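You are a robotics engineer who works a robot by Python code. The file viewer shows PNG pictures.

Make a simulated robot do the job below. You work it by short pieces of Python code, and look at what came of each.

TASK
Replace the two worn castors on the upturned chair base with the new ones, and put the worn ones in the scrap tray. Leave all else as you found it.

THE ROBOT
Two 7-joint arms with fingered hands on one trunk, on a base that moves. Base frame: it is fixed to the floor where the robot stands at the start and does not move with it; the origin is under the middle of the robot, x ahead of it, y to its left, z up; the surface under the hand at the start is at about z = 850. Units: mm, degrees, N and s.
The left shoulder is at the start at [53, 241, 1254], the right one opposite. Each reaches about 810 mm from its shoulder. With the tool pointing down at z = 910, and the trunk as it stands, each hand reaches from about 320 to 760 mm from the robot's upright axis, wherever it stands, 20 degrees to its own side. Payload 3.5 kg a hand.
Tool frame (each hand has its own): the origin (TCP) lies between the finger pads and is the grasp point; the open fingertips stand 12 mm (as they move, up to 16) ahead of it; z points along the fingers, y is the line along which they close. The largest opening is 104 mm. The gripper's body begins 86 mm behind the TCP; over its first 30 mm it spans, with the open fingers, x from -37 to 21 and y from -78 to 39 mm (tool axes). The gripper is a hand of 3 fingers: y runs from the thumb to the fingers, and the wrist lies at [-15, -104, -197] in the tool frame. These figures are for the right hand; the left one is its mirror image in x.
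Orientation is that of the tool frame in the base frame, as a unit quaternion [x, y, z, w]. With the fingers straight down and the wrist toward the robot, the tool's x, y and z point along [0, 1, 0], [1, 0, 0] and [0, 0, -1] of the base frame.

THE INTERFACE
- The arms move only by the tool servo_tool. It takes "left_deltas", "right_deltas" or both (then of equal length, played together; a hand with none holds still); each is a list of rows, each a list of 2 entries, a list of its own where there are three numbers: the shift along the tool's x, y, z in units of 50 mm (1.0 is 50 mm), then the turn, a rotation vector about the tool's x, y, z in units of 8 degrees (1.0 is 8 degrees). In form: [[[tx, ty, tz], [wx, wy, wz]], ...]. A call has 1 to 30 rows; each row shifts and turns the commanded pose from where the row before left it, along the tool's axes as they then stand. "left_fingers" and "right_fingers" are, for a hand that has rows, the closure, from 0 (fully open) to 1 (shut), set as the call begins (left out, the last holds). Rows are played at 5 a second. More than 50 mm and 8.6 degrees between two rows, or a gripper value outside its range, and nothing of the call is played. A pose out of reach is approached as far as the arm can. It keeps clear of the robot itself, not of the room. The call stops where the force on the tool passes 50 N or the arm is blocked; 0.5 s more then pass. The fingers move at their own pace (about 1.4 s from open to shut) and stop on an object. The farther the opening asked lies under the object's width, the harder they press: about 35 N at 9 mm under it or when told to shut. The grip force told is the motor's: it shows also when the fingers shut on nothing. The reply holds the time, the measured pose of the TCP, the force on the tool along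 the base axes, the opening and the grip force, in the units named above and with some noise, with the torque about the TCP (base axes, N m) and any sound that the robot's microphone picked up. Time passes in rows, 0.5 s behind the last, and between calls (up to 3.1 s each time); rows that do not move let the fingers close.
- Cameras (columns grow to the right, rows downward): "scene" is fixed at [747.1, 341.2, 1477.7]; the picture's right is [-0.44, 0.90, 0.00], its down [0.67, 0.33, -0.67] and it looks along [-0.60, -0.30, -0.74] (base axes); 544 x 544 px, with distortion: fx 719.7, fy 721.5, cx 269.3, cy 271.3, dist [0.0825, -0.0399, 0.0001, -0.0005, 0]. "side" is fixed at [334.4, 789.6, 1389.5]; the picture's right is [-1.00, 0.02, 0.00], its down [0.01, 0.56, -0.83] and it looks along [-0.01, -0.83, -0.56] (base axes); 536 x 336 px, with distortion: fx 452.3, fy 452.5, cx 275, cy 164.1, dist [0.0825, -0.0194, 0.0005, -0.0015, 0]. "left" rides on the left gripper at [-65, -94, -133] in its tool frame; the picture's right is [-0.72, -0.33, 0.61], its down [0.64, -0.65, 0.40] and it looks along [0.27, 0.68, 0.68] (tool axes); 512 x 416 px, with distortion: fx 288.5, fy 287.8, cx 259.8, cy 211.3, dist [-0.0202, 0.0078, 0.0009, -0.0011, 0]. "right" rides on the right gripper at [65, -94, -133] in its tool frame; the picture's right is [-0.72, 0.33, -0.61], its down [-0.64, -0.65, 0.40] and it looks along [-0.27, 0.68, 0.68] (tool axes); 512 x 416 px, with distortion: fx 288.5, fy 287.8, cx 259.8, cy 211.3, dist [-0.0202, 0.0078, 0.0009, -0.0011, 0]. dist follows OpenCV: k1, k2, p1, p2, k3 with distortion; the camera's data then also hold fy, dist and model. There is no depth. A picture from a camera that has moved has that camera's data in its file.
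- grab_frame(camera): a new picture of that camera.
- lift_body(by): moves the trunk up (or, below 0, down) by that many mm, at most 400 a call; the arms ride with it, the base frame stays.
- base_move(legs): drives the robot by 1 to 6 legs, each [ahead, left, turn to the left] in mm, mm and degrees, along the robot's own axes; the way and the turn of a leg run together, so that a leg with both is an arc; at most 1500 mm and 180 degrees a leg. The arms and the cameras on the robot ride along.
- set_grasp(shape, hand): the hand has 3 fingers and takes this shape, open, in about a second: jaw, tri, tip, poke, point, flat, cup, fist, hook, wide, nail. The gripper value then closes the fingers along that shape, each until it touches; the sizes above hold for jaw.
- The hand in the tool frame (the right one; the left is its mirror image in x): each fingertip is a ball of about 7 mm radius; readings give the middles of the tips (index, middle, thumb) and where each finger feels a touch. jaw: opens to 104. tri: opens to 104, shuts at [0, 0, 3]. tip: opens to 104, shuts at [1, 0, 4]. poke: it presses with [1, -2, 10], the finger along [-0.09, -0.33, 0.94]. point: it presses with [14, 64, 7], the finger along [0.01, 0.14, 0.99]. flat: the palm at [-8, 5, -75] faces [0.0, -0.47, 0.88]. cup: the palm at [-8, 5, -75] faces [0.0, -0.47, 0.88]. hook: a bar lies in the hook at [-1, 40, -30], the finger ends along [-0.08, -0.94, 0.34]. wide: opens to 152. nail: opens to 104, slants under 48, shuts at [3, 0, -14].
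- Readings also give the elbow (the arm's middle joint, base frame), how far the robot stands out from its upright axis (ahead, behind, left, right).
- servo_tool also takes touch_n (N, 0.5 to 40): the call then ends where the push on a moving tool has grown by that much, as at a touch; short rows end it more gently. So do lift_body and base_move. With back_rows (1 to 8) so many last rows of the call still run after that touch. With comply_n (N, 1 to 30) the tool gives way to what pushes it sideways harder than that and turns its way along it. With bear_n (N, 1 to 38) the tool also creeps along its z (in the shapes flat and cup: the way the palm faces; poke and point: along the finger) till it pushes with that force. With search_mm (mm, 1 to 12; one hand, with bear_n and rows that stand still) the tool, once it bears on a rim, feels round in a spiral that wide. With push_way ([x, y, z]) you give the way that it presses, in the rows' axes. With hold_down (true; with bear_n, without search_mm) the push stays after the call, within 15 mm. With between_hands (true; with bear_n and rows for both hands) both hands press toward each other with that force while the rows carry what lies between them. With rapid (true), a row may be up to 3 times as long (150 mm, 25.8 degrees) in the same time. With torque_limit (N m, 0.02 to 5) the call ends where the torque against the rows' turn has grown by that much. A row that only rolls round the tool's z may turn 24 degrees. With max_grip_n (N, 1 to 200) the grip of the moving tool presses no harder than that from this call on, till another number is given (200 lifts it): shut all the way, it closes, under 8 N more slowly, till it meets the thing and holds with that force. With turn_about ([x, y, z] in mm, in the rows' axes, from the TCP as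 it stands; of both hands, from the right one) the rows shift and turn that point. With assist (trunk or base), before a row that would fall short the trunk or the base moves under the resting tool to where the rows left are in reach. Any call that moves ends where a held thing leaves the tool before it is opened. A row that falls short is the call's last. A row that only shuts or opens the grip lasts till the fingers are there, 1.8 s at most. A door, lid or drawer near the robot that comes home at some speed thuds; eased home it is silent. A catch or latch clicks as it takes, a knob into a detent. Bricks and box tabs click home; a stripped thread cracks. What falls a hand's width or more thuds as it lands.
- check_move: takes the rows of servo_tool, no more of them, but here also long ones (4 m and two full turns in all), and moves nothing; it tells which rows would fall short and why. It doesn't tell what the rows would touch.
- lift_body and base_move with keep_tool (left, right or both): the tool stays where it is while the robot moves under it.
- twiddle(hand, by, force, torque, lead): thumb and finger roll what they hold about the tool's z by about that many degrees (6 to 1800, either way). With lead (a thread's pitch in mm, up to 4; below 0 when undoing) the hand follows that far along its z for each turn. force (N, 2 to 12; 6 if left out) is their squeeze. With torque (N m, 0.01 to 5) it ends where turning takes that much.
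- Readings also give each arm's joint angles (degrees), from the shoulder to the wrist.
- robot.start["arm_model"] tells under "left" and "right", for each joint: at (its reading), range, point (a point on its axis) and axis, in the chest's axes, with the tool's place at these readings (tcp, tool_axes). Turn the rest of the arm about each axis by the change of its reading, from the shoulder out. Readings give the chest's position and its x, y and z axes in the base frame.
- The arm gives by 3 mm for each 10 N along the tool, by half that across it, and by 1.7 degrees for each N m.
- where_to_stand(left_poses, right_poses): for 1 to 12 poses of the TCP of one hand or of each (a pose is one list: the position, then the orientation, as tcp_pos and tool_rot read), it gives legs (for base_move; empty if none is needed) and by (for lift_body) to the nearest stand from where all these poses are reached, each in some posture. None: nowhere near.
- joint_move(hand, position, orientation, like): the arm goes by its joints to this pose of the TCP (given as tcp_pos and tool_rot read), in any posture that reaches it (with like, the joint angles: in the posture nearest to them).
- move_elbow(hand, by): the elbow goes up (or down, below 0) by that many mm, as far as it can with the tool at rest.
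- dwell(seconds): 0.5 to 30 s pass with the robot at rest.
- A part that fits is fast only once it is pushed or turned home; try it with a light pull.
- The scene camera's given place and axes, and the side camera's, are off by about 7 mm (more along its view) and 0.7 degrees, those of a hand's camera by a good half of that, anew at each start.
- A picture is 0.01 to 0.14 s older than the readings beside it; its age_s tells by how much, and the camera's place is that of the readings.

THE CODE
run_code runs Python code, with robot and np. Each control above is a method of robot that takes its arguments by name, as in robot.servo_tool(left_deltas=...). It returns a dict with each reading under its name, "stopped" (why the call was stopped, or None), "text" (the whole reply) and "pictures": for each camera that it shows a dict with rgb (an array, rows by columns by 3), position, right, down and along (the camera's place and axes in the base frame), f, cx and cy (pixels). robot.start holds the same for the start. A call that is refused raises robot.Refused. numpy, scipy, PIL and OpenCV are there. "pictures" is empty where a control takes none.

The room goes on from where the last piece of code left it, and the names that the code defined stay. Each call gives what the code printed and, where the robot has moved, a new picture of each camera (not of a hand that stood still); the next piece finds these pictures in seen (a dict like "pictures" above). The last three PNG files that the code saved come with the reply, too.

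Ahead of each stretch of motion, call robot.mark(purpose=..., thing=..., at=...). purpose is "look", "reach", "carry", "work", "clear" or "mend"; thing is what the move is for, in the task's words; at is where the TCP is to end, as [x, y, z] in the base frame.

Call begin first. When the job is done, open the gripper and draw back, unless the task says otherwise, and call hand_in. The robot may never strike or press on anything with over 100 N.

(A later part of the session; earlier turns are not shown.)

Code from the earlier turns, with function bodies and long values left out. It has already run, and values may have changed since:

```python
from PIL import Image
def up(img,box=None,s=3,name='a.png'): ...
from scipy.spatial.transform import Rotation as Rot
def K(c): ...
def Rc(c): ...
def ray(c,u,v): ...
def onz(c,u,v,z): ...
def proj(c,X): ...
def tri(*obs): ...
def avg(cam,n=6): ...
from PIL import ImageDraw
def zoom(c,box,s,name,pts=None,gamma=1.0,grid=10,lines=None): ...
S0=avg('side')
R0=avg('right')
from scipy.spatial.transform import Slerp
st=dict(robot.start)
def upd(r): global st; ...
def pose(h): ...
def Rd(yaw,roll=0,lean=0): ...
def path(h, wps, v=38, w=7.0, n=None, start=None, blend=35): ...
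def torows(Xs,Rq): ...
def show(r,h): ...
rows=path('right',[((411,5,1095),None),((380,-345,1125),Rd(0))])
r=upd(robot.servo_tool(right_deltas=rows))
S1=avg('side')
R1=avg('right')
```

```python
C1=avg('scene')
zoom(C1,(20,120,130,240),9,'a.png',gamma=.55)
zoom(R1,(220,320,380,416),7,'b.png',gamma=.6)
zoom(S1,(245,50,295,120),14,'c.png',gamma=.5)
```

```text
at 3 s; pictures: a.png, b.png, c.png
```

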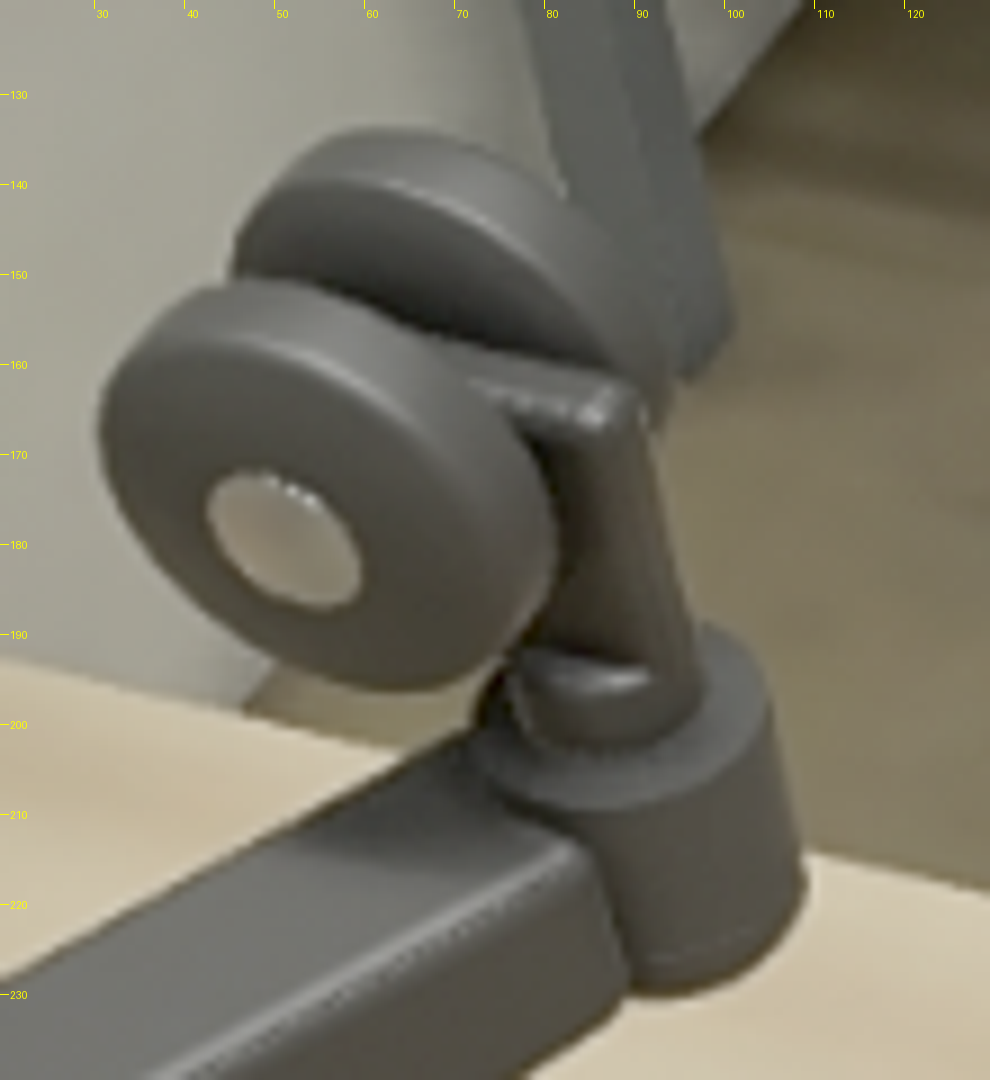

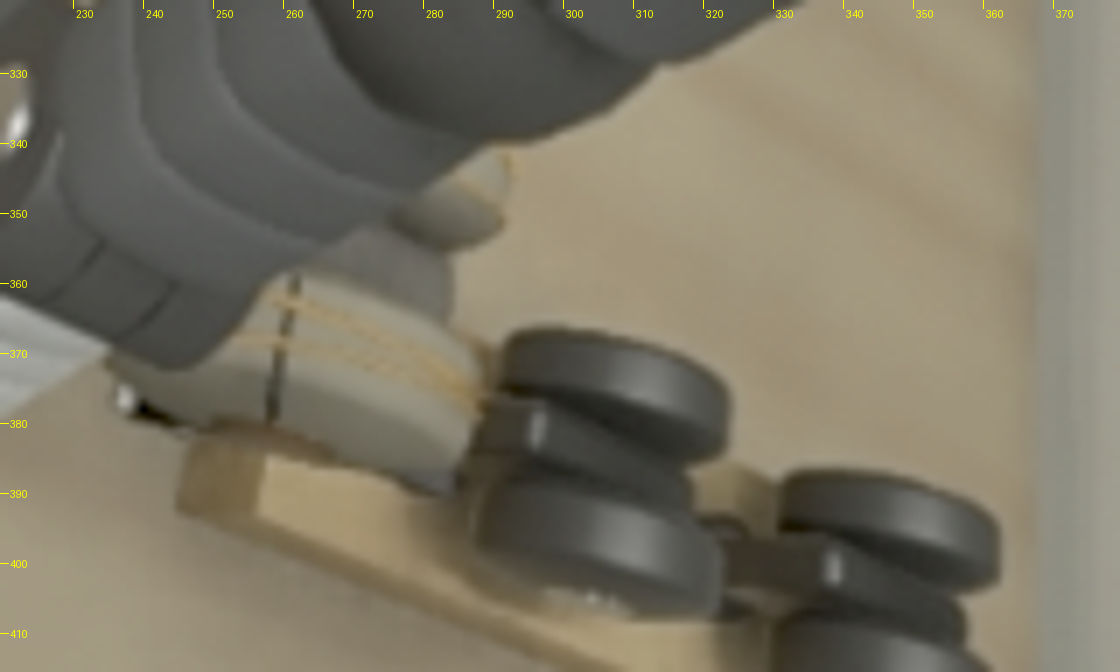

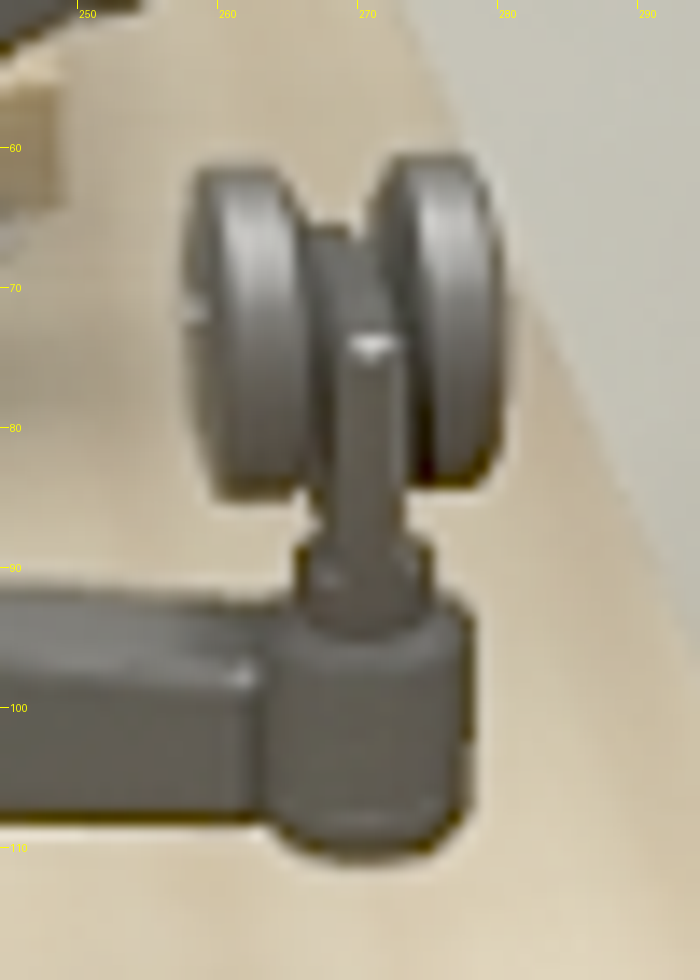

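```python
from scipy.optimize import least_squares
from scipy.spatial import ConvexHull
def zp(box,s,pts): return np.array([[x/s+box[0]-.5,y/s+box[1]-.5] for x,y in pts])
TH=np.linspace(0,2*np.pi,48,endpoint=False); CS,SN=np.cos(TH),np.sin(TH)
def part(g,name):
    # local frame: x axle, y = -trail, z up; origin on stem axis at seat
    if name in('w+','w-'):
        sg=1 if name=='w+' else -1; e=2.0; o=[]
        for x,rad in((g['wi'],g['Rw']-e),(g['wi']+e*.3,g['Rw']-e*.3),(g['wi']+e,g['Rw']),(g['wo']-e,g['Rw']),(g['wo']-e*.3,g['Rw']-e*.3),(g['wo'],g['Rw']-e)):
            o.append(np.c_[np.full(48,sg*x),-g['tr']+rad*CS,g['hh']+rad*SN])
        return np.vstack(o)
    if name in('cap+','cap-'):
        sg=1 if name=='cap+' else -1
        return np.c_[np.full(48,sg*(g['wo']+.7)),-g['tr']+g['Rcap']*CS,g['hh']+g['Rcap']*SN]
    if name in('c+','c-'): return np.array([[(1 if name=='c+' else -1)*(g['wo']+.7),-g['tr'],g['hh']]])
    if name=='sock': return np.vstack([np.c_[rad*CS,rad*SN,np.full(48,z)] for z,rad in((0,g['Rs']-1),(-1,g['Rs']),(-g['Hs']+1.5,g['Rs']),(-g['Hs'],g['Rs']-1.5))])
    if name=='rim': return np.c_[(g['Rs']-.3)*CS,(g['Rs']-.3)*SN,np.full(48,-.3)]
    if name=='col': return np.vstack([np.c_[g['Rc']*CS,g['Rc']*SN,np.full(48,z)] for z in(0,g['Hc'])])
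    if name=='post': return np.array([[0,g['py'],g['pz']]])
def world(c,X): return Rot.from_euler('z',c[3],degrees=True).apply(X)+np.array(c[:3])
def sdist(uv,pts):
    if len(uv)==1: return (pts-uv[0]).ravel()
    eq=ConvexHull(uv).equations; return (pts@eq[:,:2].T+eq[:,2]).max(1)
def corr(c,d,hand=None):
    c=dict(c); M=Rc(c); u,_,vt=np.linalg.svd(M); M=u@vt
    c['position']=np.array(c['position'])+M@d[:3]; M=M@Rot.from_rotvec(np.radians(d[3:])).as_matrix()
    c['right'],c['down'],c['along']=M.T; return c
views={'S':(S1,'side'),'C':(C1,'scene'),'R0':(R0,'right'),'R1':(R1,'right')}
O=[]
def add(v,obj,box,s,**kw):
    for k,p in kw.items(): O.append((v,obj,k.replace('P','+').replace('M','-'),zp(box,s,p)))
add('C','s2',(20,120),9,wP=[(98,425),(115,370),(160,312),(230,281),(330,297),(520,440),(557,540),(540,610),(480,672),(400,692),(300,668),(200,605),(130,520)],
 wM=[(230,260),(255,195),(310,148),(380,127),(470,143),(560,197),(640,290),(672,380)],capP=[(207,510),(260,472),(330,505),(362,565),(320,606),(245,575)],
 sock=[(700,622),(750,650),(772,710),(790,795),(808,880),(770,945),(670,996),(630,993),(472,720)],rim=[(480,770),(530,800),(600,810),(690,790),(750,745)],col=[(530,735),(600,752),(670,735),(703,700)],post=[(603,405)])
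add('S','s2',(245,50),14,wP=[(184,260),(195,180),(240,166),(285,178),(305,250),(305,470),(260,501),(215,495),(192,400)],wM=[(368,230),(390,165),(440,154),(480,172),(502,260),(505,380),(495,460),(450,489)],cP=[(196,310)],
 sock=[(473,620),(474,720),(472,810),(430,855),(360,866),(290,848)],col=[(296,570),(432,570)],post=[(370,345)])
add('S','s1',(55,85),13,wP=[(200,160),(240,124),(300,125),(345,165),(186,260),(200,380),(232,480),(290,508)],wM=[(428,180),(450,130),(500,113),(560,135),(592,200),(612,330),(618,440),(540,492),(480,470),(440,340)],cM=[(597,300)],
 sock=[(315,650),(345,750),(378,855),(430,888),(490,895),(570,875),(625,815)],col=[(352,590),(528,590),(440,662)],post=[(365,373)])
add('R0','s1',(225,30),10,wM=[(428,470),(445,360),(500,285),(580,230),(680,212),(790,245),(870,325),(908,430),(890,540),(850,605),(780,670),(690,700)],wP=[(590,165),(650,125),(720,113),(810,135),(885,200),(930,310)],
 capM=[(573,505),(653,427),(733,505),(655,585)],sock=[(250,420),(180,505),(110,598),(100,650),(130,730),(200,783),(445,620)],col=[(293,470),(320,530),(400,585),(330,412)],post=[(535,178)])
add('S','s5',(190,0),10,wP=[(503,180),(510,125),(540,112),(568,135),(572,250),(545,305)],wM=[(610,150),(620,110),(645,102),(670,120),(683,200),(683,280),(655,298)],sock=[(668,380),(669,440),(660,495),(630,507),(600,503)])
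add('R1','s5',(220,320),7,wM=[(105,362),(300,270),(380,285),(450,330),(487,390),(470,450),(440,490)],wP=[(511,170),(503,220),(450,251),(400,225)],cM=[(255,440)])
add('R1','n1',(220,320),7,wP=[(502,370),(520,338),(570,327),(650,338),(710,372),(732,415),(720,455),(690,466)],wM=[(476,540),(495,495),(560,475),(640,490),(705,530),(725,575),(710,612),(660,619)],post=[(538,425)])
add('S','n1',(190,0),10,wP=[(420,350),(428,305),(445,296),(468,320),(425,410)],wM=[(520,350),(538,312),(558,345)],post=[(497,380)])
add('R1','n2',(220,320),7,wP=[(780,510),(800,478),(850,469),(920,480),(980,510),(1000,550),(990,585),(965,594)],wM=[(770,660),(790,625),(850,612),(920,625),(970,660)],post=[(835,568)])
add('S','n2',(190,0),10,wP=[(391,250),(397,215),(415,206),(436,225),(402,340)],wM=[(480,240),(495,208)],post=[(467,286)])
add('S','s4',(0,0),4,cM=[(68,215)]);add('R0','s4',(0,0),2.5,cM=[(1041,347)]);add('R1','s4',(0,0),2,cM=[(512,64)])
g0=dict(Rw=25,wi=7,wo=22,tr=20,hh=38,Rcap=8,Rs=17,Hs=34,Rc=11,Hc=8,py=9,pz=48)
obj0=dict(s1=[653,81,977,10],s2=[328,-85,977,-10],s5=[378,-400,977,-10],s4=[900,-180,977,-10],n1=[420,-570,880,-10],n2=[430,-660,880,-10],hub=[590,-175,965,0])
PT=[('S','hub',np.array([[155,77.3]])),('R1','hub',np.array([[170,123.5]]))]
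s0=robot.start
def tipw(s,h,i): return np.array(s[h+'_tcp_pos'])+Rot.from_quat(s[h+'_tool_rot']).apply(s[h+'_fingertips'][i])
FIX=[]
camn=['side','scene','right','left']
def unpack(x,objs):
    g=dict(zip(g0,x[:len(g0)])); i=len(g0); ob={}
    for k in objs: ob[k]=x[i:i+4]; i+=4
    cd={}
    for k in camn: cd[k]=x[i:i+6]; i+=6
    vd={}
    for k in views: vd[k]=x[i:i+6]; i+=6
    return g,ob,cd,vd
def camof(v,cd,vd): return corr(views[v][0],cd[views[v][1]]+vd[v])
EXTRA=[]
def res(x,objs):
    g,ob,cd,vd=unpack(x,objs); cams={v:camof(v,cd,vd) for v in views}; r=[]
    for v,o,p,pts in O: r.append(sdist(proj(cams[v],world(ob[o],part(g,p))),pts)/.5)
    for v,o,pts in PT: r.append((proj(cams[v],ob[o][:3])-pts).ravel()/.7)
    for v,X,uv,sg in FIX: r.append((proj(cams[v],X)[0]-uv)/sg)
    for k in camn:
        f=1 if k in('side','scene') else .55
        r.append(cd[k]/(f*np.array([4,4,6,.45,.45,.45])))
    for k in views: r.append(vd[k]/(np.array([.4,.4,.4,.06,.06,.06])*(1 if views[k][1] in('right','left') else .01)))
    r.append([(ob[k][2]-ob['s1'][2])/.5 for k in('s2','s4','s5')]+[(ob['n1'][2]-ob['n2'][2])/.3,ob['hub'][3],(ob['s4'][3]+5)/15])
    h=ob['hub'][:2]; d1=ob['s1'][:2]-h
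    for k,a in(('s2',72),('s5',144),('s4',-72)):
        r.append((Rot.from_euler('z',a,degrees=True).apply([*d1,0])[:2]+h-ob[k][:2])/.7)
    r.append([(g[k]-g0[k])/10 for k in g0])
    for f in EXTRA: r.append(f(g,ob,cd,vd))
    return np.concatenate([np.ravel(a) for a in r])
def solve():
    global G,OB,CD,VD
    objs=list(obj0)
    x0=np.r_[[G.get(k,g0[k]) for k in g0],np.ravel([OB.get(k,obj0[k]) for k in objs]),np.ravel([CD.get(k,np.zeros(6)) for k in camn]),np.ravel([VD.get(k,np.zeros(6)) for k in views])]
    s=least_squares(res,x0,args=(objs,),loss='soft_l1',f_scale=1.5,max_nfev=25,diff_step=None)
    G,OB,CD,VD=unpack(s.x,objs); print('rms',np.sqrt(np.mean(s.fun**2)))
    print({k:round(float(v),1) for k,v in G.items()})
    for k in OB: print(k,OB[k])
    for k in CD: print(k,np.round(CD[k],2).tolist())
G,OB,CD,VD={},{},{},{}
import time; t=time.time(); solve(); print(time.time()-t)
def outl(cam,ob,names=('w+','w-','cap+','cap-','sock','rim','col'),tf=None):
    o=[]
    for n in names:
        X=part(G,n); uv=proj(cam,tf(X) if tf else world(ob,X)); hh=ConvexHull(uv).vertices; o.append(uv[np.r_[hh,hh[0]]])
    return o
c=camof('R1',CD,VD); zoom(R1,(190,310,380,416),6,'a.png',gamma=.6,lines=sum([outl(c,OB[k]) for k in('s5','n1','n2')],[]))
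c=camof('S',CD,VD); zoom(S1,(190,0,300,120),9,'b.png',gamma=.6,lines=sum([outl(c,OB[k]) for k in('s5','n1','n2','s2')],[]))
zoom(S0,(170,60,400,260),5,'c.png',pts=[proj(c,tipw(s0,h,i))[0] for h in('left','right') for i in range(3)])
```

```text
rms 1.224634208434007
{'Rw': 24.9, 'wi': 7.9, 'wo': 21.0, 'tr': 19.6, 'hh': 38.0, 'Rcap': 9.1, 'Rs': 16.9, 'Hs': 32.2, 'Rc': 9.7, 'Hc': 9.4, 'py': 8.6, 'pz': 45.7}
s1 [652.3  81.9 975.    8. ]
s2 [330.7 -76.8 974.9   7.5]
s5 [ 382.4 -431.8  975.     8.8]
s4 [ 902.7 -175.   975.     9.4]
n1 [ 424.  -590.2  872.4    7.8]
n2 [ 436.1 -680.7  872.3    8.6]
hub [ 600.8 -218.8  949.9    0. ]
side [-1.29, -1.3, 0.65, -0.18, 0.07, -0.1]
scene [0.96, -1.85, -8.69, -0.12, -0.18, 0.35]
right [-0.91, 0.81, 1.39, -0.25, -0.17, -0.57]
left [-0.0, 0.0, -0.0, 0.0, -0.0, -0.0]
36.76137328147888
at 3 s; pictures: a.png, b.png, c.png
```

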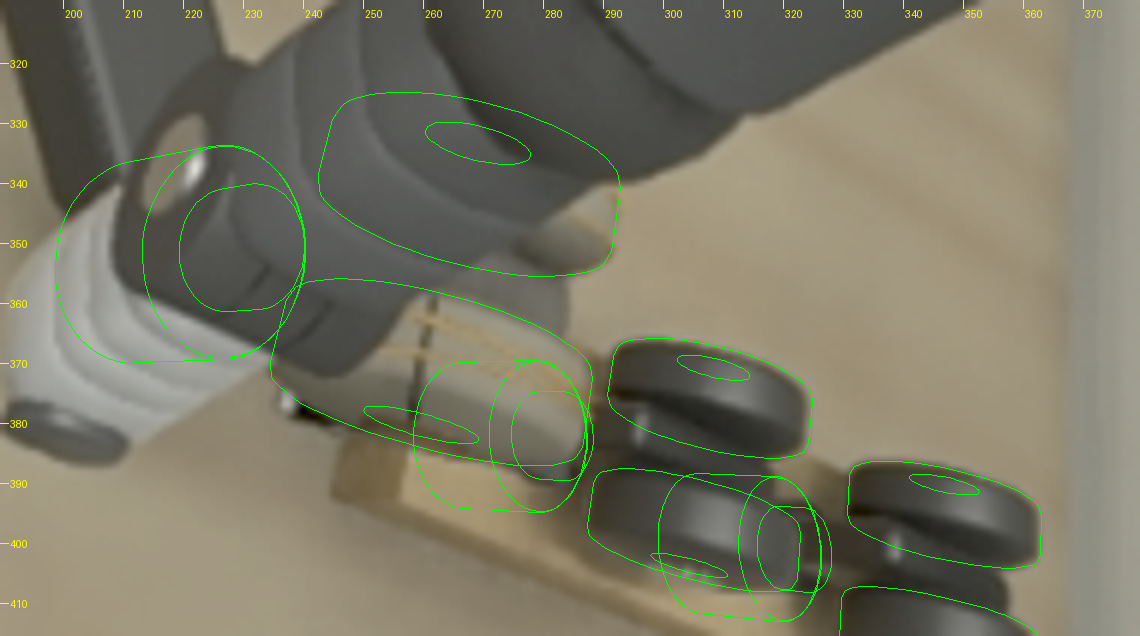

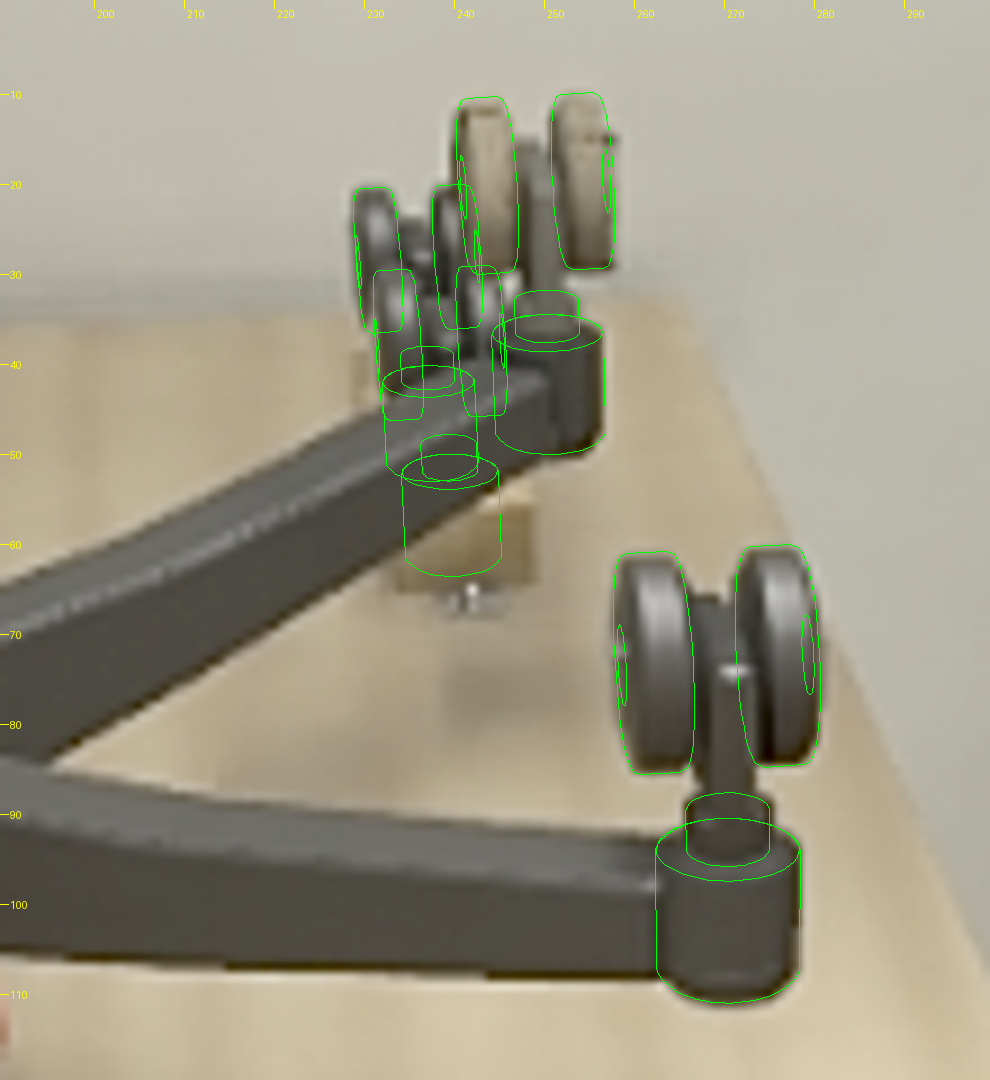

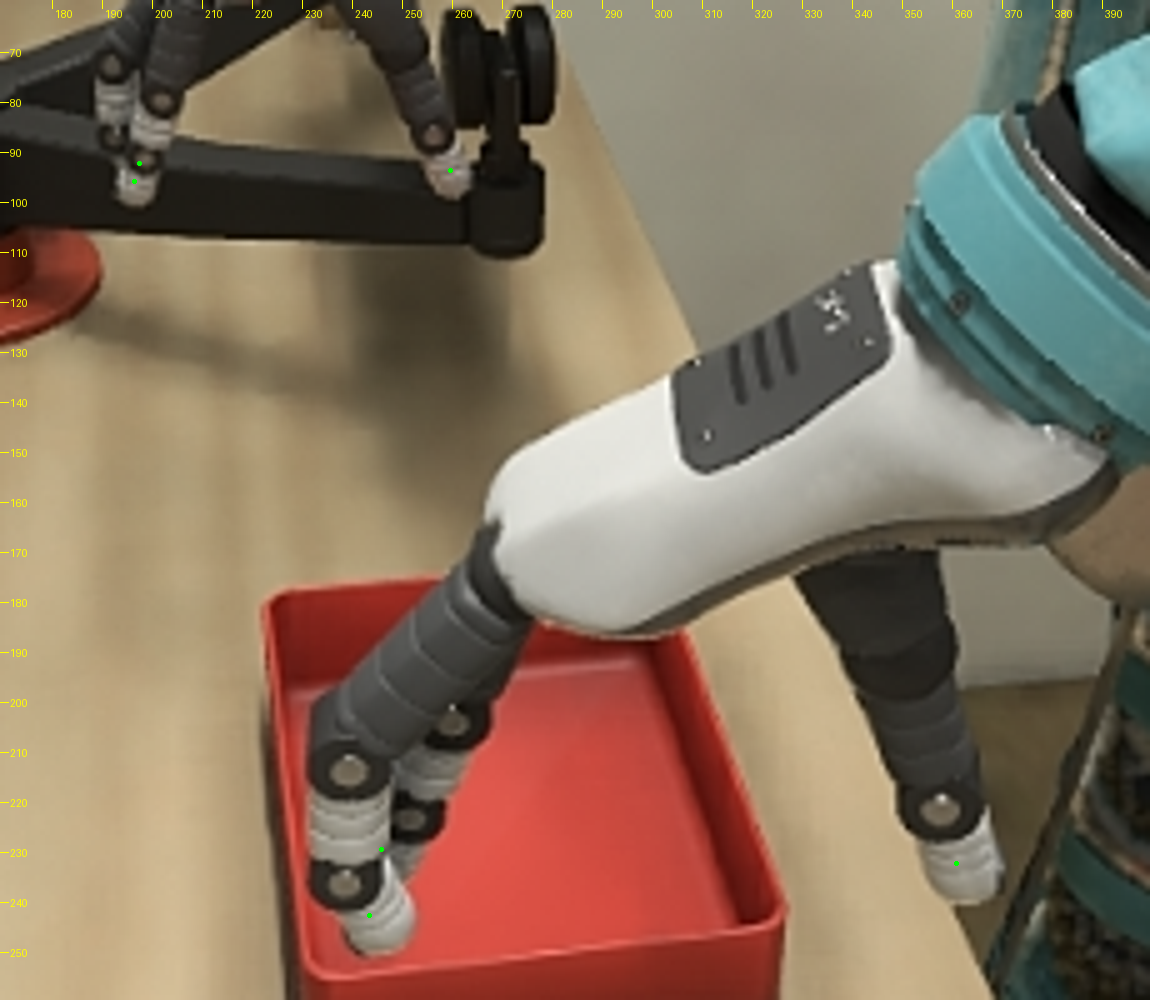

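```python
YAW=8.3
def gp(ob,dz=0,off=9,yaw=YAW):
    a=np.radians(yaw); t=np.array([np.sin(a),-np.cos(a),0]); return np.array(ob[:3])+t*(G['tr']-off)+[0,0,G['hh']+1+dz]
def chk(h,wps,start=None):
    p,R=pose(h); ps=[p]+[np.array(a,float) for a,_ in wps]; Rs=Rot.concatenate([R]+[b for _,b in wps])
    print(robot.check_move(**{h+'_deltas':torows(np.array(ps),Rs)})['text'])
R8=Rd(YAW)
print('s5');chk('right',[(gp(OB['s5'],50),R8),(gp(OB['s5']),R8)])
print('n1');chk('right',[(gp(OB['n1'],150),R8),(gp(OB['n1']),R8)])
print('n2');chk('right',[(gp(OB['n2'],150),R8),(gp(OB['n2']),R8)])
print('s1');chk('right',[(gp(OB['s1'],60),R8),(gp(OB['s1']),R8)])
print('s1 30');chk('right',[(gp(OB['s1'],60,yaw=30),Rd(30)),(gp(OB['s1'],yaw=30),Rd(30))])
print('tray');chk('right',[([420,-100,1120],Rd(20)),([340,160,1020],Rd(45)),([340,160,930],Rd(45))])
print('left s1');chk('left',[(gp(OB['s1'],60),R8),(gp(OB['s1']),R8)])
q=R8.as_quat().tolist()
print(robot.where_to_stand(right_poses=[gp(OB[k],dz).tolist()+q for k in('s5','s1','n1','n2') for dz in(0,60)])['text'])
for k in('n1','n2','s5','s1'): print(k,gp(OB[k]))
print(onz(camof('S',CD,VD),265,32,850),onz(camof('R1',CD,VD),367,330,850),onz(camof('R1',CD,VD),367,400,850))
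```

```text
s5
every row is in reach
right fingertips at the last pose, as now bent (base frame): [[441.0, -427.0, 1010.0], [445.0, -444.0, 1009.0], [327.0, -450.0, 1011.0]]
n1
right hand would fall short: row 1, 2 (row 1: joint 7 at its end (1 is at the shoulder); short by 112.0 mm and 4.0 degrees; another posture of the arm reaches the last pose; with assist the robot looks for a place from which the rows are in reach)
right fingertips at the last pose, as now bent (base frame): [[483.0, -586.0, 907.0], [486.0, -603.0, 906.0], [368.0, -608.0, 908.0]]
n2
right hand would fall short: row 1, 2 (row 1: joint 7 at its end (1 is at the shoulder); short by 196.0 mm and 5.0 degrees; another posture of the arm reaches the last pose; with assist the robot looks for a place from which the rows are in reach)
right fingertips at the last pose, as now bent (base frame): [[494.0, -676.0, 907.0], [498.0, -693.0, 906.0], [379.0, -699.0, 908.0]]
s1
every row is in reach
right fingertips at the last pose, as now bent (base frame): [[713.0, 86.0, 1010.0], [716.0, 69.0, 1009.0], [598.0, 63.0, 1011.0]]
s1 30
every row is in reach
right fingertips at the last pose, as now bent (base frame): [[707.0, 107.0, 1010.0], [717.0, 93.0, 1009.0], [609.0, 43.0, 1011.0]]
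tray
every row is in reach
right fingertips at the last pose, as now bent (base frame): [[380.0, 206.0, 926.0], [392.0, 195.0, 925.0], [301.0, 119.0, 927.0]]
left s1
every row is in reach
left fingertips at the last pose, as now bent (base frame): [[712.0, 73.0, 1012.0], [710.0, 90.0, 1011.0], [595.0, 62.0, 1013.0]]
legs: [[75.0, -75.0, 0.0], [0.0, 0.0, 30.0]]
by: -100.0
n1 [ 425.6 -600.7  911.4]
n2 [ 437.7 -691.2  911.4]
s5 [ 384.  -442.3 1014. ]
s1 [ 653.9   71.4 1014.1]
[ 344.6 -845.9  850. ] [ 639.8 -811.7  850. ] [ 500.4 -831.4  850. ]
at 3 s; pictures: scene, side
```

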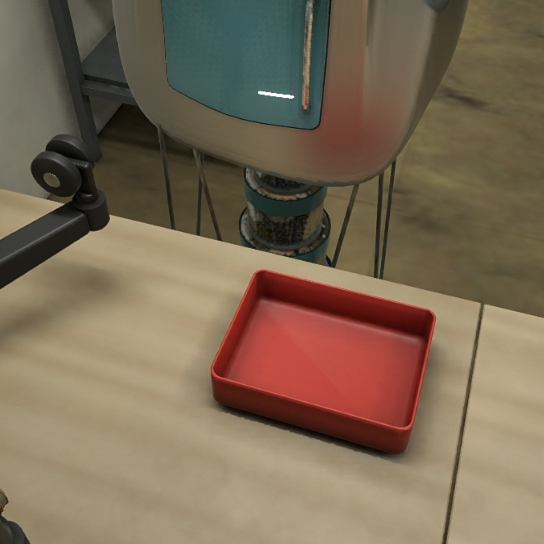

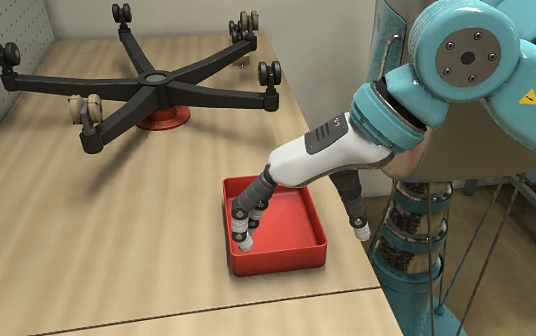

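```python
AM=robot.start['arm_model']
def chest(): return np.array(st['chest position'],float),np.array(st['chest axes'],float).T
def fk(h,q,ch=None):
    m=AM[h]; R=np.eye(3); t=np.zeros(3); pts=[]
    for i in range(7):
        a=np.array(m['axis'][i]);a=a/np.linalg.norm(a);p=np.array(m['point'][i]); pts.append(R@p+t)
        Ri=Rot.from_rotvec(a*np.radians(q[i]-m['at'][i])).as_matrix()
        t=t+R@(p-Ri@p); R=R@Ri
    cp,cR=ch if ch else chest()
    return cp+cR@(R@np.array(m['tcp'])+t),cR@R@np.array(m['tool_axes']).T,[cp+cR@p for p in pts]
p,R,pts=fk('right',st['right_joint angles']);print(p,R,pts[3],st['right_tcp_pos'],st['right_elbow'],st['chest position'],st['chest axes'])
def ik(h,p,R,q0,ez=None,ch=None,lim=False):
    rg=np.array(AM[h]['range'])
    def f(q):
        a,b,pts=fk(h,q,ch); e=[a-p,200*Rot.from_matrix(b@R.as_matrix().T).as_rotvec(),.002*(q-q0)]
        if ez is not None: e.append([.05*(pts[3][2]-ez)])
        return np.concatenate(e)
    s=least_squares(f,np.clip(q0,rg[:,0]+.1,rg[:,1]-.1) if lim else q0,bounds=(rg[:,0],rg[:,1]) if lim else (-np.inf,np.inf)); return s.x,np.linalg.norm(s.fun[:6]),fk(h,s.x,ch)[2][3]
q0=np.array(st['right_joint angles'])
for k,dz in(('s5',0),('n1',150),('n1',0),('n2',150),('n2',0),('s1',0)):
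    for ez in (1300,1200,1120,1050,1000):
        q,e,el=ik('right',gp(OB[k],dz),R8,q0,ez); print(k,dz,ez,q,round(e,1),el)
```

```text
[ 377.9 -346.4 1126.3] [[-0.  1.  0.]
 [ 1.  0.  0.]
 [ 0.  0. -1.]] [  68.9 -543.4 1263.8] [377.9, -345.8, 1126.4] [69.8, -542.4, 1264.6] [32.0, -0.5, 1257.9] [[0.996, 0.0, -0.0894], [0.0, 1.0, 0.0], [0.0894, 0.0, 0.996]]
s5 0 1300 [  50.9  104.2  -62.5  122.5 -103.    35.8 -159.3] 0.0 [  26.1 -539.7 1299.9]
s5 0 1200 [ 133.4  107.  -129.7  122.5 -107.9   57.1 -167.3] 0.0 [  10.5 -535.9 1200.1]
s5 0 1120 [ 162.5  120.1 -145.7  122.5 -113.6   74.3 -174.5] 0.0 [  21.  -509.9 1120.1]
s5 0 1050 [ 179.1  135.6 -147.2  122.5 -121.9   91.8 -183.7] 0.0 [  54.3 -463.1 1050.1]
s5 0 1000 [ 195.   154.1 -142.   122.5 -136.5  110.6 -199.1] 0.0 [ 119.2 -388.7 1000.3]
n1 150 1300 [  24.6  100.   -30.9   82.1  -61.4   46.7 -209.7] 0.0 [  62.7 -540.6 1299.8]
n1 150 1200 [ 173.9  102.4 -152.7   82.   -90.6   69.3 -203.1] 0.0 [  66.8 -538.4 1200.1]
n1 150 1120 [ 201.2  122.2 -151.    82.  -115.6   92.2 -208.5] 0.0 [ 117.1 -503.8 1120.1]
n1 150 1050 [ 220.4  140.3 -138.1   82.1 -144.8  110.4 -224. ] 0.1 [ 196.4 -448.4 1089.1]
n1 150 1000 [ 220.4  140.4 -138.1   82.1 -144.9  110.4 -224. ] 0.3 [ 196.5 -448.2 1088.9]
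n1 0 1300 [ 134.7   69.6 -185.3   74.1   11.6   22.  -267.4] 0.0 [ 149.1 -524.7 1299.4]
n1 0 1200 [   1.9   80.9  -13.7   74.1  -72.6   38.5 -215.9] 0.0 [  76.8 -537.7 1200.1]
n1 0 1120 [   1.6   62.3   13.2   74.1  -99.4   58.6 -214. ] 0.0 [  71.7 -511.  1120. ]
n1 0 1050 [  15.9   41.8   33.7   74.  -126.6   80.6 -223.9] 0.0 [ 115.6 -453.9 1050.1]
n1 0 1000 [  28.6   29.9   48.6   74.1 -147.3   92.2 -236.3] 0.1 [ 169.5 -409.9 1033.7]
n2 150 1300 [ -41.6  106.2   19.1   44.8  -29.2   56.1 -240.2] 0.0 [ 138.3 -528.1 1300.1]
n2 150 1200 [  50.    69.7   -5.5   44.8 -102.8   81.3 -228.4] 0.0 [ 148.  -522.9 1200.1]
n2 150 1120 [  57.5   53.3   31.5   45.1 -145.8   96.3 -238.4] 0.3 [ 200.2 -491.8 1172.9]
n2 150 1050 [  57.2   53.1   31.8   45.5 -145.8   96.4 -238.3] 0.8 [ 200.2 -491.4 1171.8]
n2 150 1000 [  57.    53.1   32.    45.8 -145.9   96.5 -238.3] 1.1 [ 200.1 -491.2 1171. ]
n2 0 1300 [  93.2   59.4 -177.8   28.8   43.2   53.1 -272.4] 0.9 [ 205.2 -500.2 1222.3]
n2 0 1200 [  72.9   69.1 -102.8   27.1  -23.8   51.8 -254.9] 0.0 [ 173.5 -512.7 1199.6]
n2 0 1120 [  48.6   49.6   37.6   27.5 -144.1   76.2 -251.9] 0.2 [ 193.9 -482.1 1139.7]
n2 0 1050 [  48.    49.    38.8   29.  -144.9   76.7 -251.7] 1.0 [ 193.7 -480.5 1136.3]
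n2 0 1000 [  47.5   48.7   39.3   29.8 -145.1   76.9 -251.4] 1.4 [ 193.3 -479.7 1134.3]
s1 0 1300 [ 105.7  -28.7 -173.7   28.6  -22.4   37.5 -145.5] 0.3 [ 315.7  -93.3 1276.2]
s1 0 1200 [  79.4  -19.9  -46.6   28.1 -159.8   65.1 -146.3] 0.0 [ 323.5 -118.9 1200.3]
s1 0 1120 [  74.   -27.7  -10.4   29.4 -193.5   66.1 -157.2] 0.8 [ 309.   -96.3 1187.1]
s1 0 1050 [  73.4  -27.6  -10.6   30.5 -193.6   66.5 -157.3] 1.4 [ 308.4  -96.6 1184.2]
s1 0 1000 [  73.   -27.5  -10.7   31.2 -193.6   66.8 -157.4] 1.9 [ 308.   -96.8 1182.3]
at 3 s; pictures: none, as the robot has not moved
```

```python
tgt=gp(OB['s5'],42)
robot.mark(purpose="reach",thing="worn castor on the right-hand leg",at=gp(OB['s5']).round().tolist())
rows=path('right',[(tgt+[0,5,30],R8),(tgt,R8)],v=35)
r=upd(robot.servo_tool(right_deltas=rows,right_fingers=0.25)); show(r,'right')
R2=avg('right');S2=avg('side')
views['R2']=(R2,'right');VD['R2']=np.zeros(6)
c=camof('R2',CD,VD); zoom(R2,(150,200,400,416),5,'a.png',gamma=.7,lines=sum([outl(c,OB[k]) for k in('s5','n1','n2')],[]))
zoom(R2,(150,200,400,416),5,'b.png',gamma=.7)
c=camof('S',CD,VD);zoom(S2,(200,0,300,70),10,'c.png',gamma=.7,pts=[proj(c,tipw(st,'right',i))[0] for i in range(3)])
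```

```text
stopped: None | t 4.8
right {'tcp_pos': [386.2, -440.8, 1055.0], 'tool_rot': [0.654, 0.756, -0.002, 0.001], 'wrist_force': [-0.1, 0.2, -0.3], 'ft_torque': [-0.01, 0.0, -0.02], 'opening': 76.9, 'finger_force': 0.1, 'shape': 'jaw', 'fingertips': [[6.4, 45.5, 3.5], [-10.4, 45.9, 3.8], [0.4, -46.4, 3.5]], 'joint angles': [89.4, 103.1, -85.0, 123.4, -98.7, 52.8, -164.7], 'elbow': [11.8, -541.8, 1257.1]}
at 5 s; pictures: scene, right, side, a.png, b.png, c.png
```

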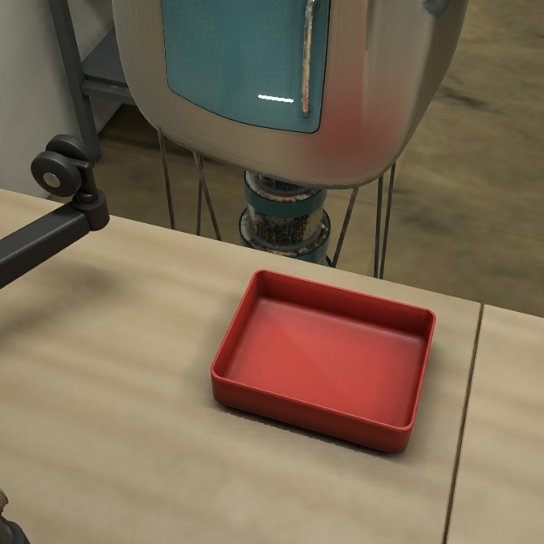

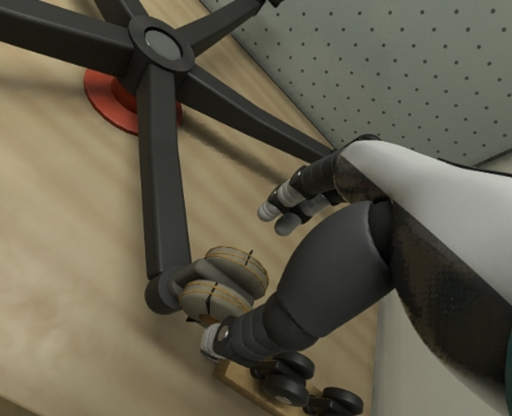

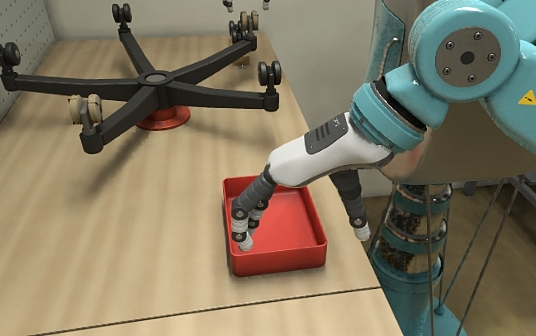

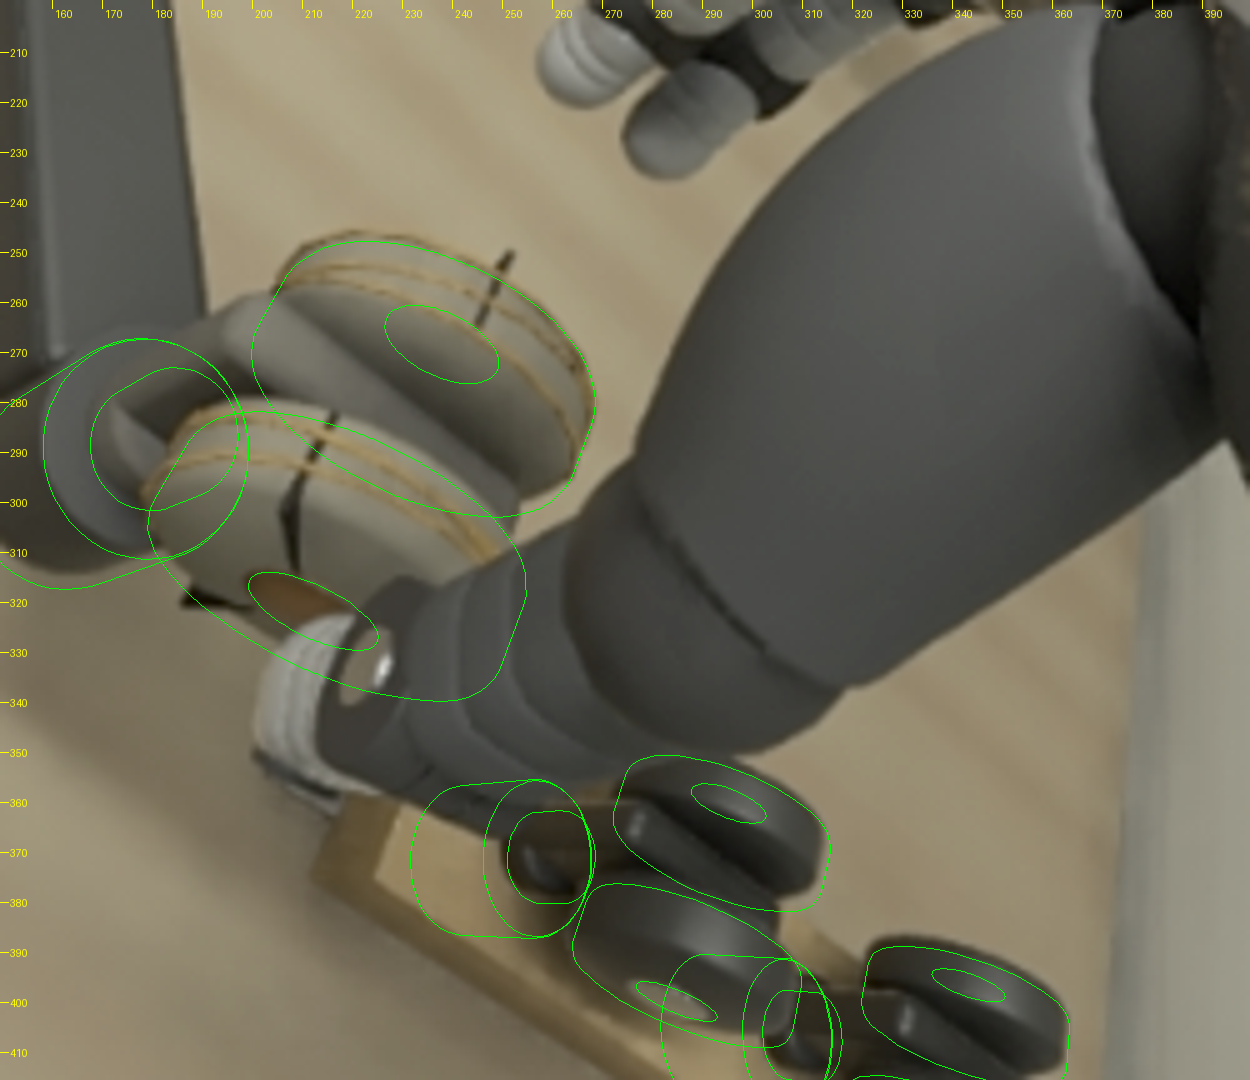

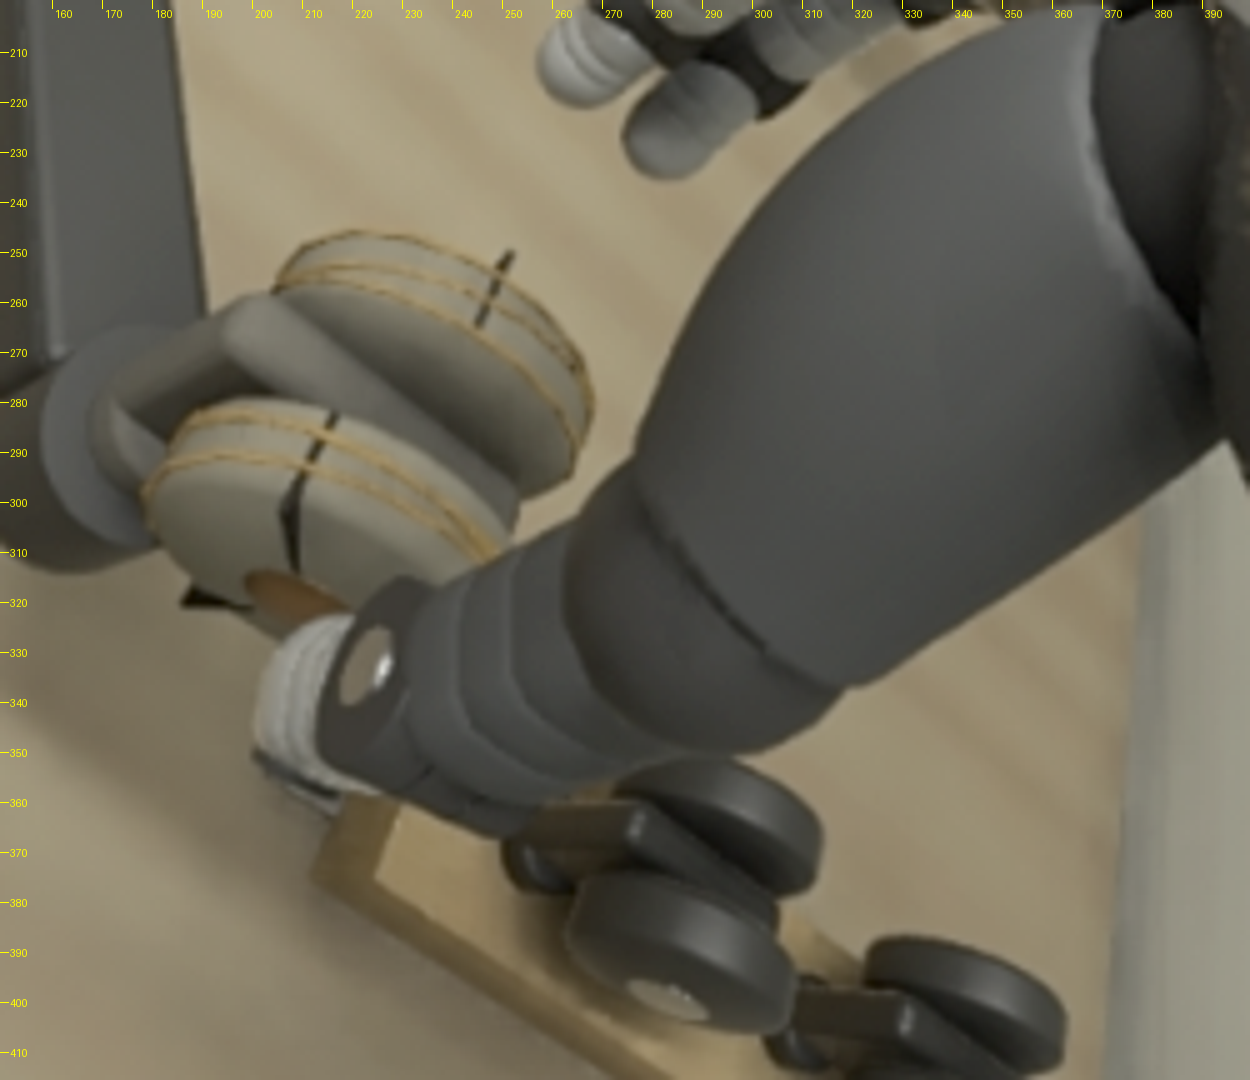

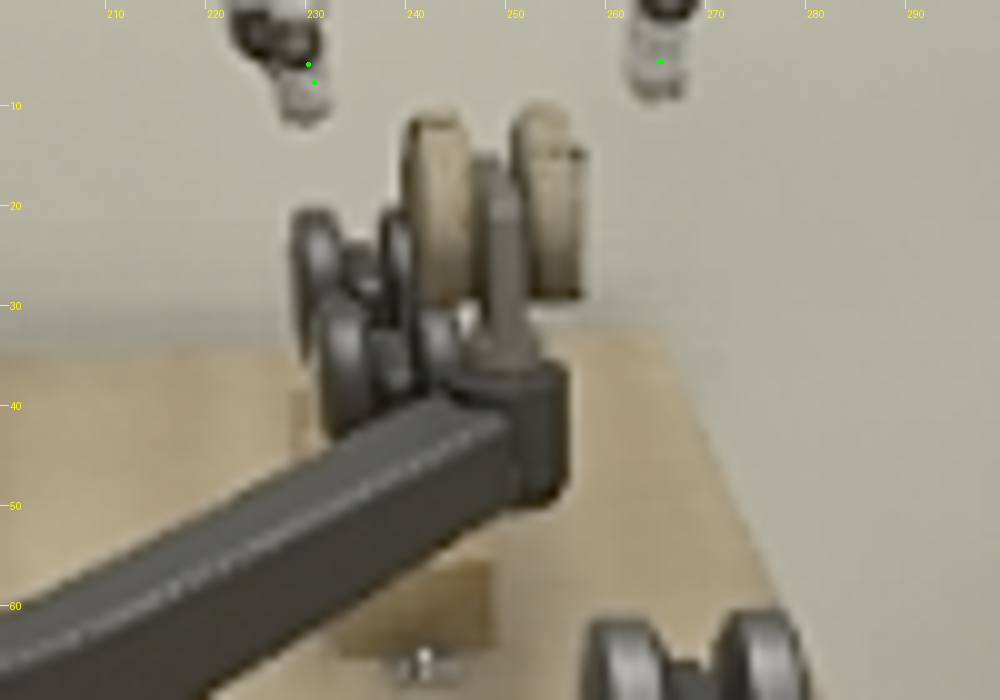

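```python
B=(150,200)
add('R2','s5',B,5,wP=[(275,288),(305,247),(355,230),(430,241),(510,281),(570,338),(596,400),(578,470),(530,497)],wM=[(141,492),(170,438),(195,408),(250,397),(330,410),(420,460),(490,520)],
 capM=[(245,580),(270,569),(310,580),(345,602),(260,605)],rim=[(40,440),(55,378),(90,340),(135,324),(60,500),(110,540)],sock=[(0,393),(0,553),(30,568),(75,574),(130,560)],col=[(90,425),(100,465),(130,487),(115,372)])
add('R2','n1',B,5,wP=[(615,792),(640,768),(740,759),(790,786),(823,830),(817,878),(790,896)],wM=[(566,925),(580,885),(630,870),(700,882),(770,925),(797,975),(788,1018),(745,1034),(660,1015),(595,975)],capM=[(627,984),(660,980),(708,1012),(670,1012)],col=[(501,850),(515,882),(550,894)],post=[(637,824)])
add('R2','n2',B,5,wP=[(864,968),(880,943),(920,935),(980,950),(1040,985),(1067,1022),(1060,1065)],col=[(763,1035),(780,1062),(810,1071),(815,974)],post=[(906,1018)])
PT.append(('R2','hub',np.array([[163.5,44.5]])))
rs=[robot.grab_frame(camera='right') for _ in range(8)]
print(rs[0].keys())
print(np.array([x['pictures']['right']['position'] for x in rs]))
if 'right_tcp_pos' in rs[0]: print(np.array([x['right_tcp_pos'] for x in rs]))
solve()
c=camof('R2',CD,VD)
zoom(R2,(140,170,340,380),5,'a.png',gamma=.7,lines=sum([outl(c,OB[k]) for k in('s5',)],[]),pts=[proj(c,tipw(st,'right',i))[0] for i in range(3)])
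```

```text
dict_keys(['stopped', 'text', 'taken', 'pictures'])
[[ 285.1 -390.2 1187.4]
 [ 285.1 -390.2 1187.4]
 [ 285.1 -390.2 1187.4]
 [ 285.1 -390.2 1187.4]
 [ 285.1 -390.2 1187.4]
 [ 285.1 -390.2 1187.4]
 [ 285.1 -390.2 1187.4]
 [ 285.1 -390.2 1187.4]]
rms 1.3426429935264537
{'Rw': 24.8, 'wi': 7.9, 'wo': 21.2, 'tr': 20.0, 'hh': 37.4, 'Rcap': 8.9, 'Rs': 17.0, 'Hs': 32.5, 'Rc': 9.7, 'Hc': 10.3, 'py': 8.1, 'pz': 45.4}
s1 [650.6  84.  975.6   8.3]
s2 [329.4 -75.  975.5   7.6]
s5 [ 381.3 -429.   975.7    7.3]
s4 [ 901.1 -172.2  975.3    6.3]
n1 [ 422.1 -585.1  873.8    7.8]
n2 [ 434.7 -675.2  873.8    7.9]
hub [ 599.4 -216.5  949.1    0. ]
side [-0.58, -0.72, 0.09, -0.18, 0.11, -0.15]
scene [0.4, -1.46, -8.77, 0.0, 0.04, 0.12]
right [-1.16, 1.1, 0.07, -0.2, -0.49, -0.59]
left [-0.0, -0.0, -0.0, -0.0, 0.0, 0.0]
at 5 s; pictures: a.png
```

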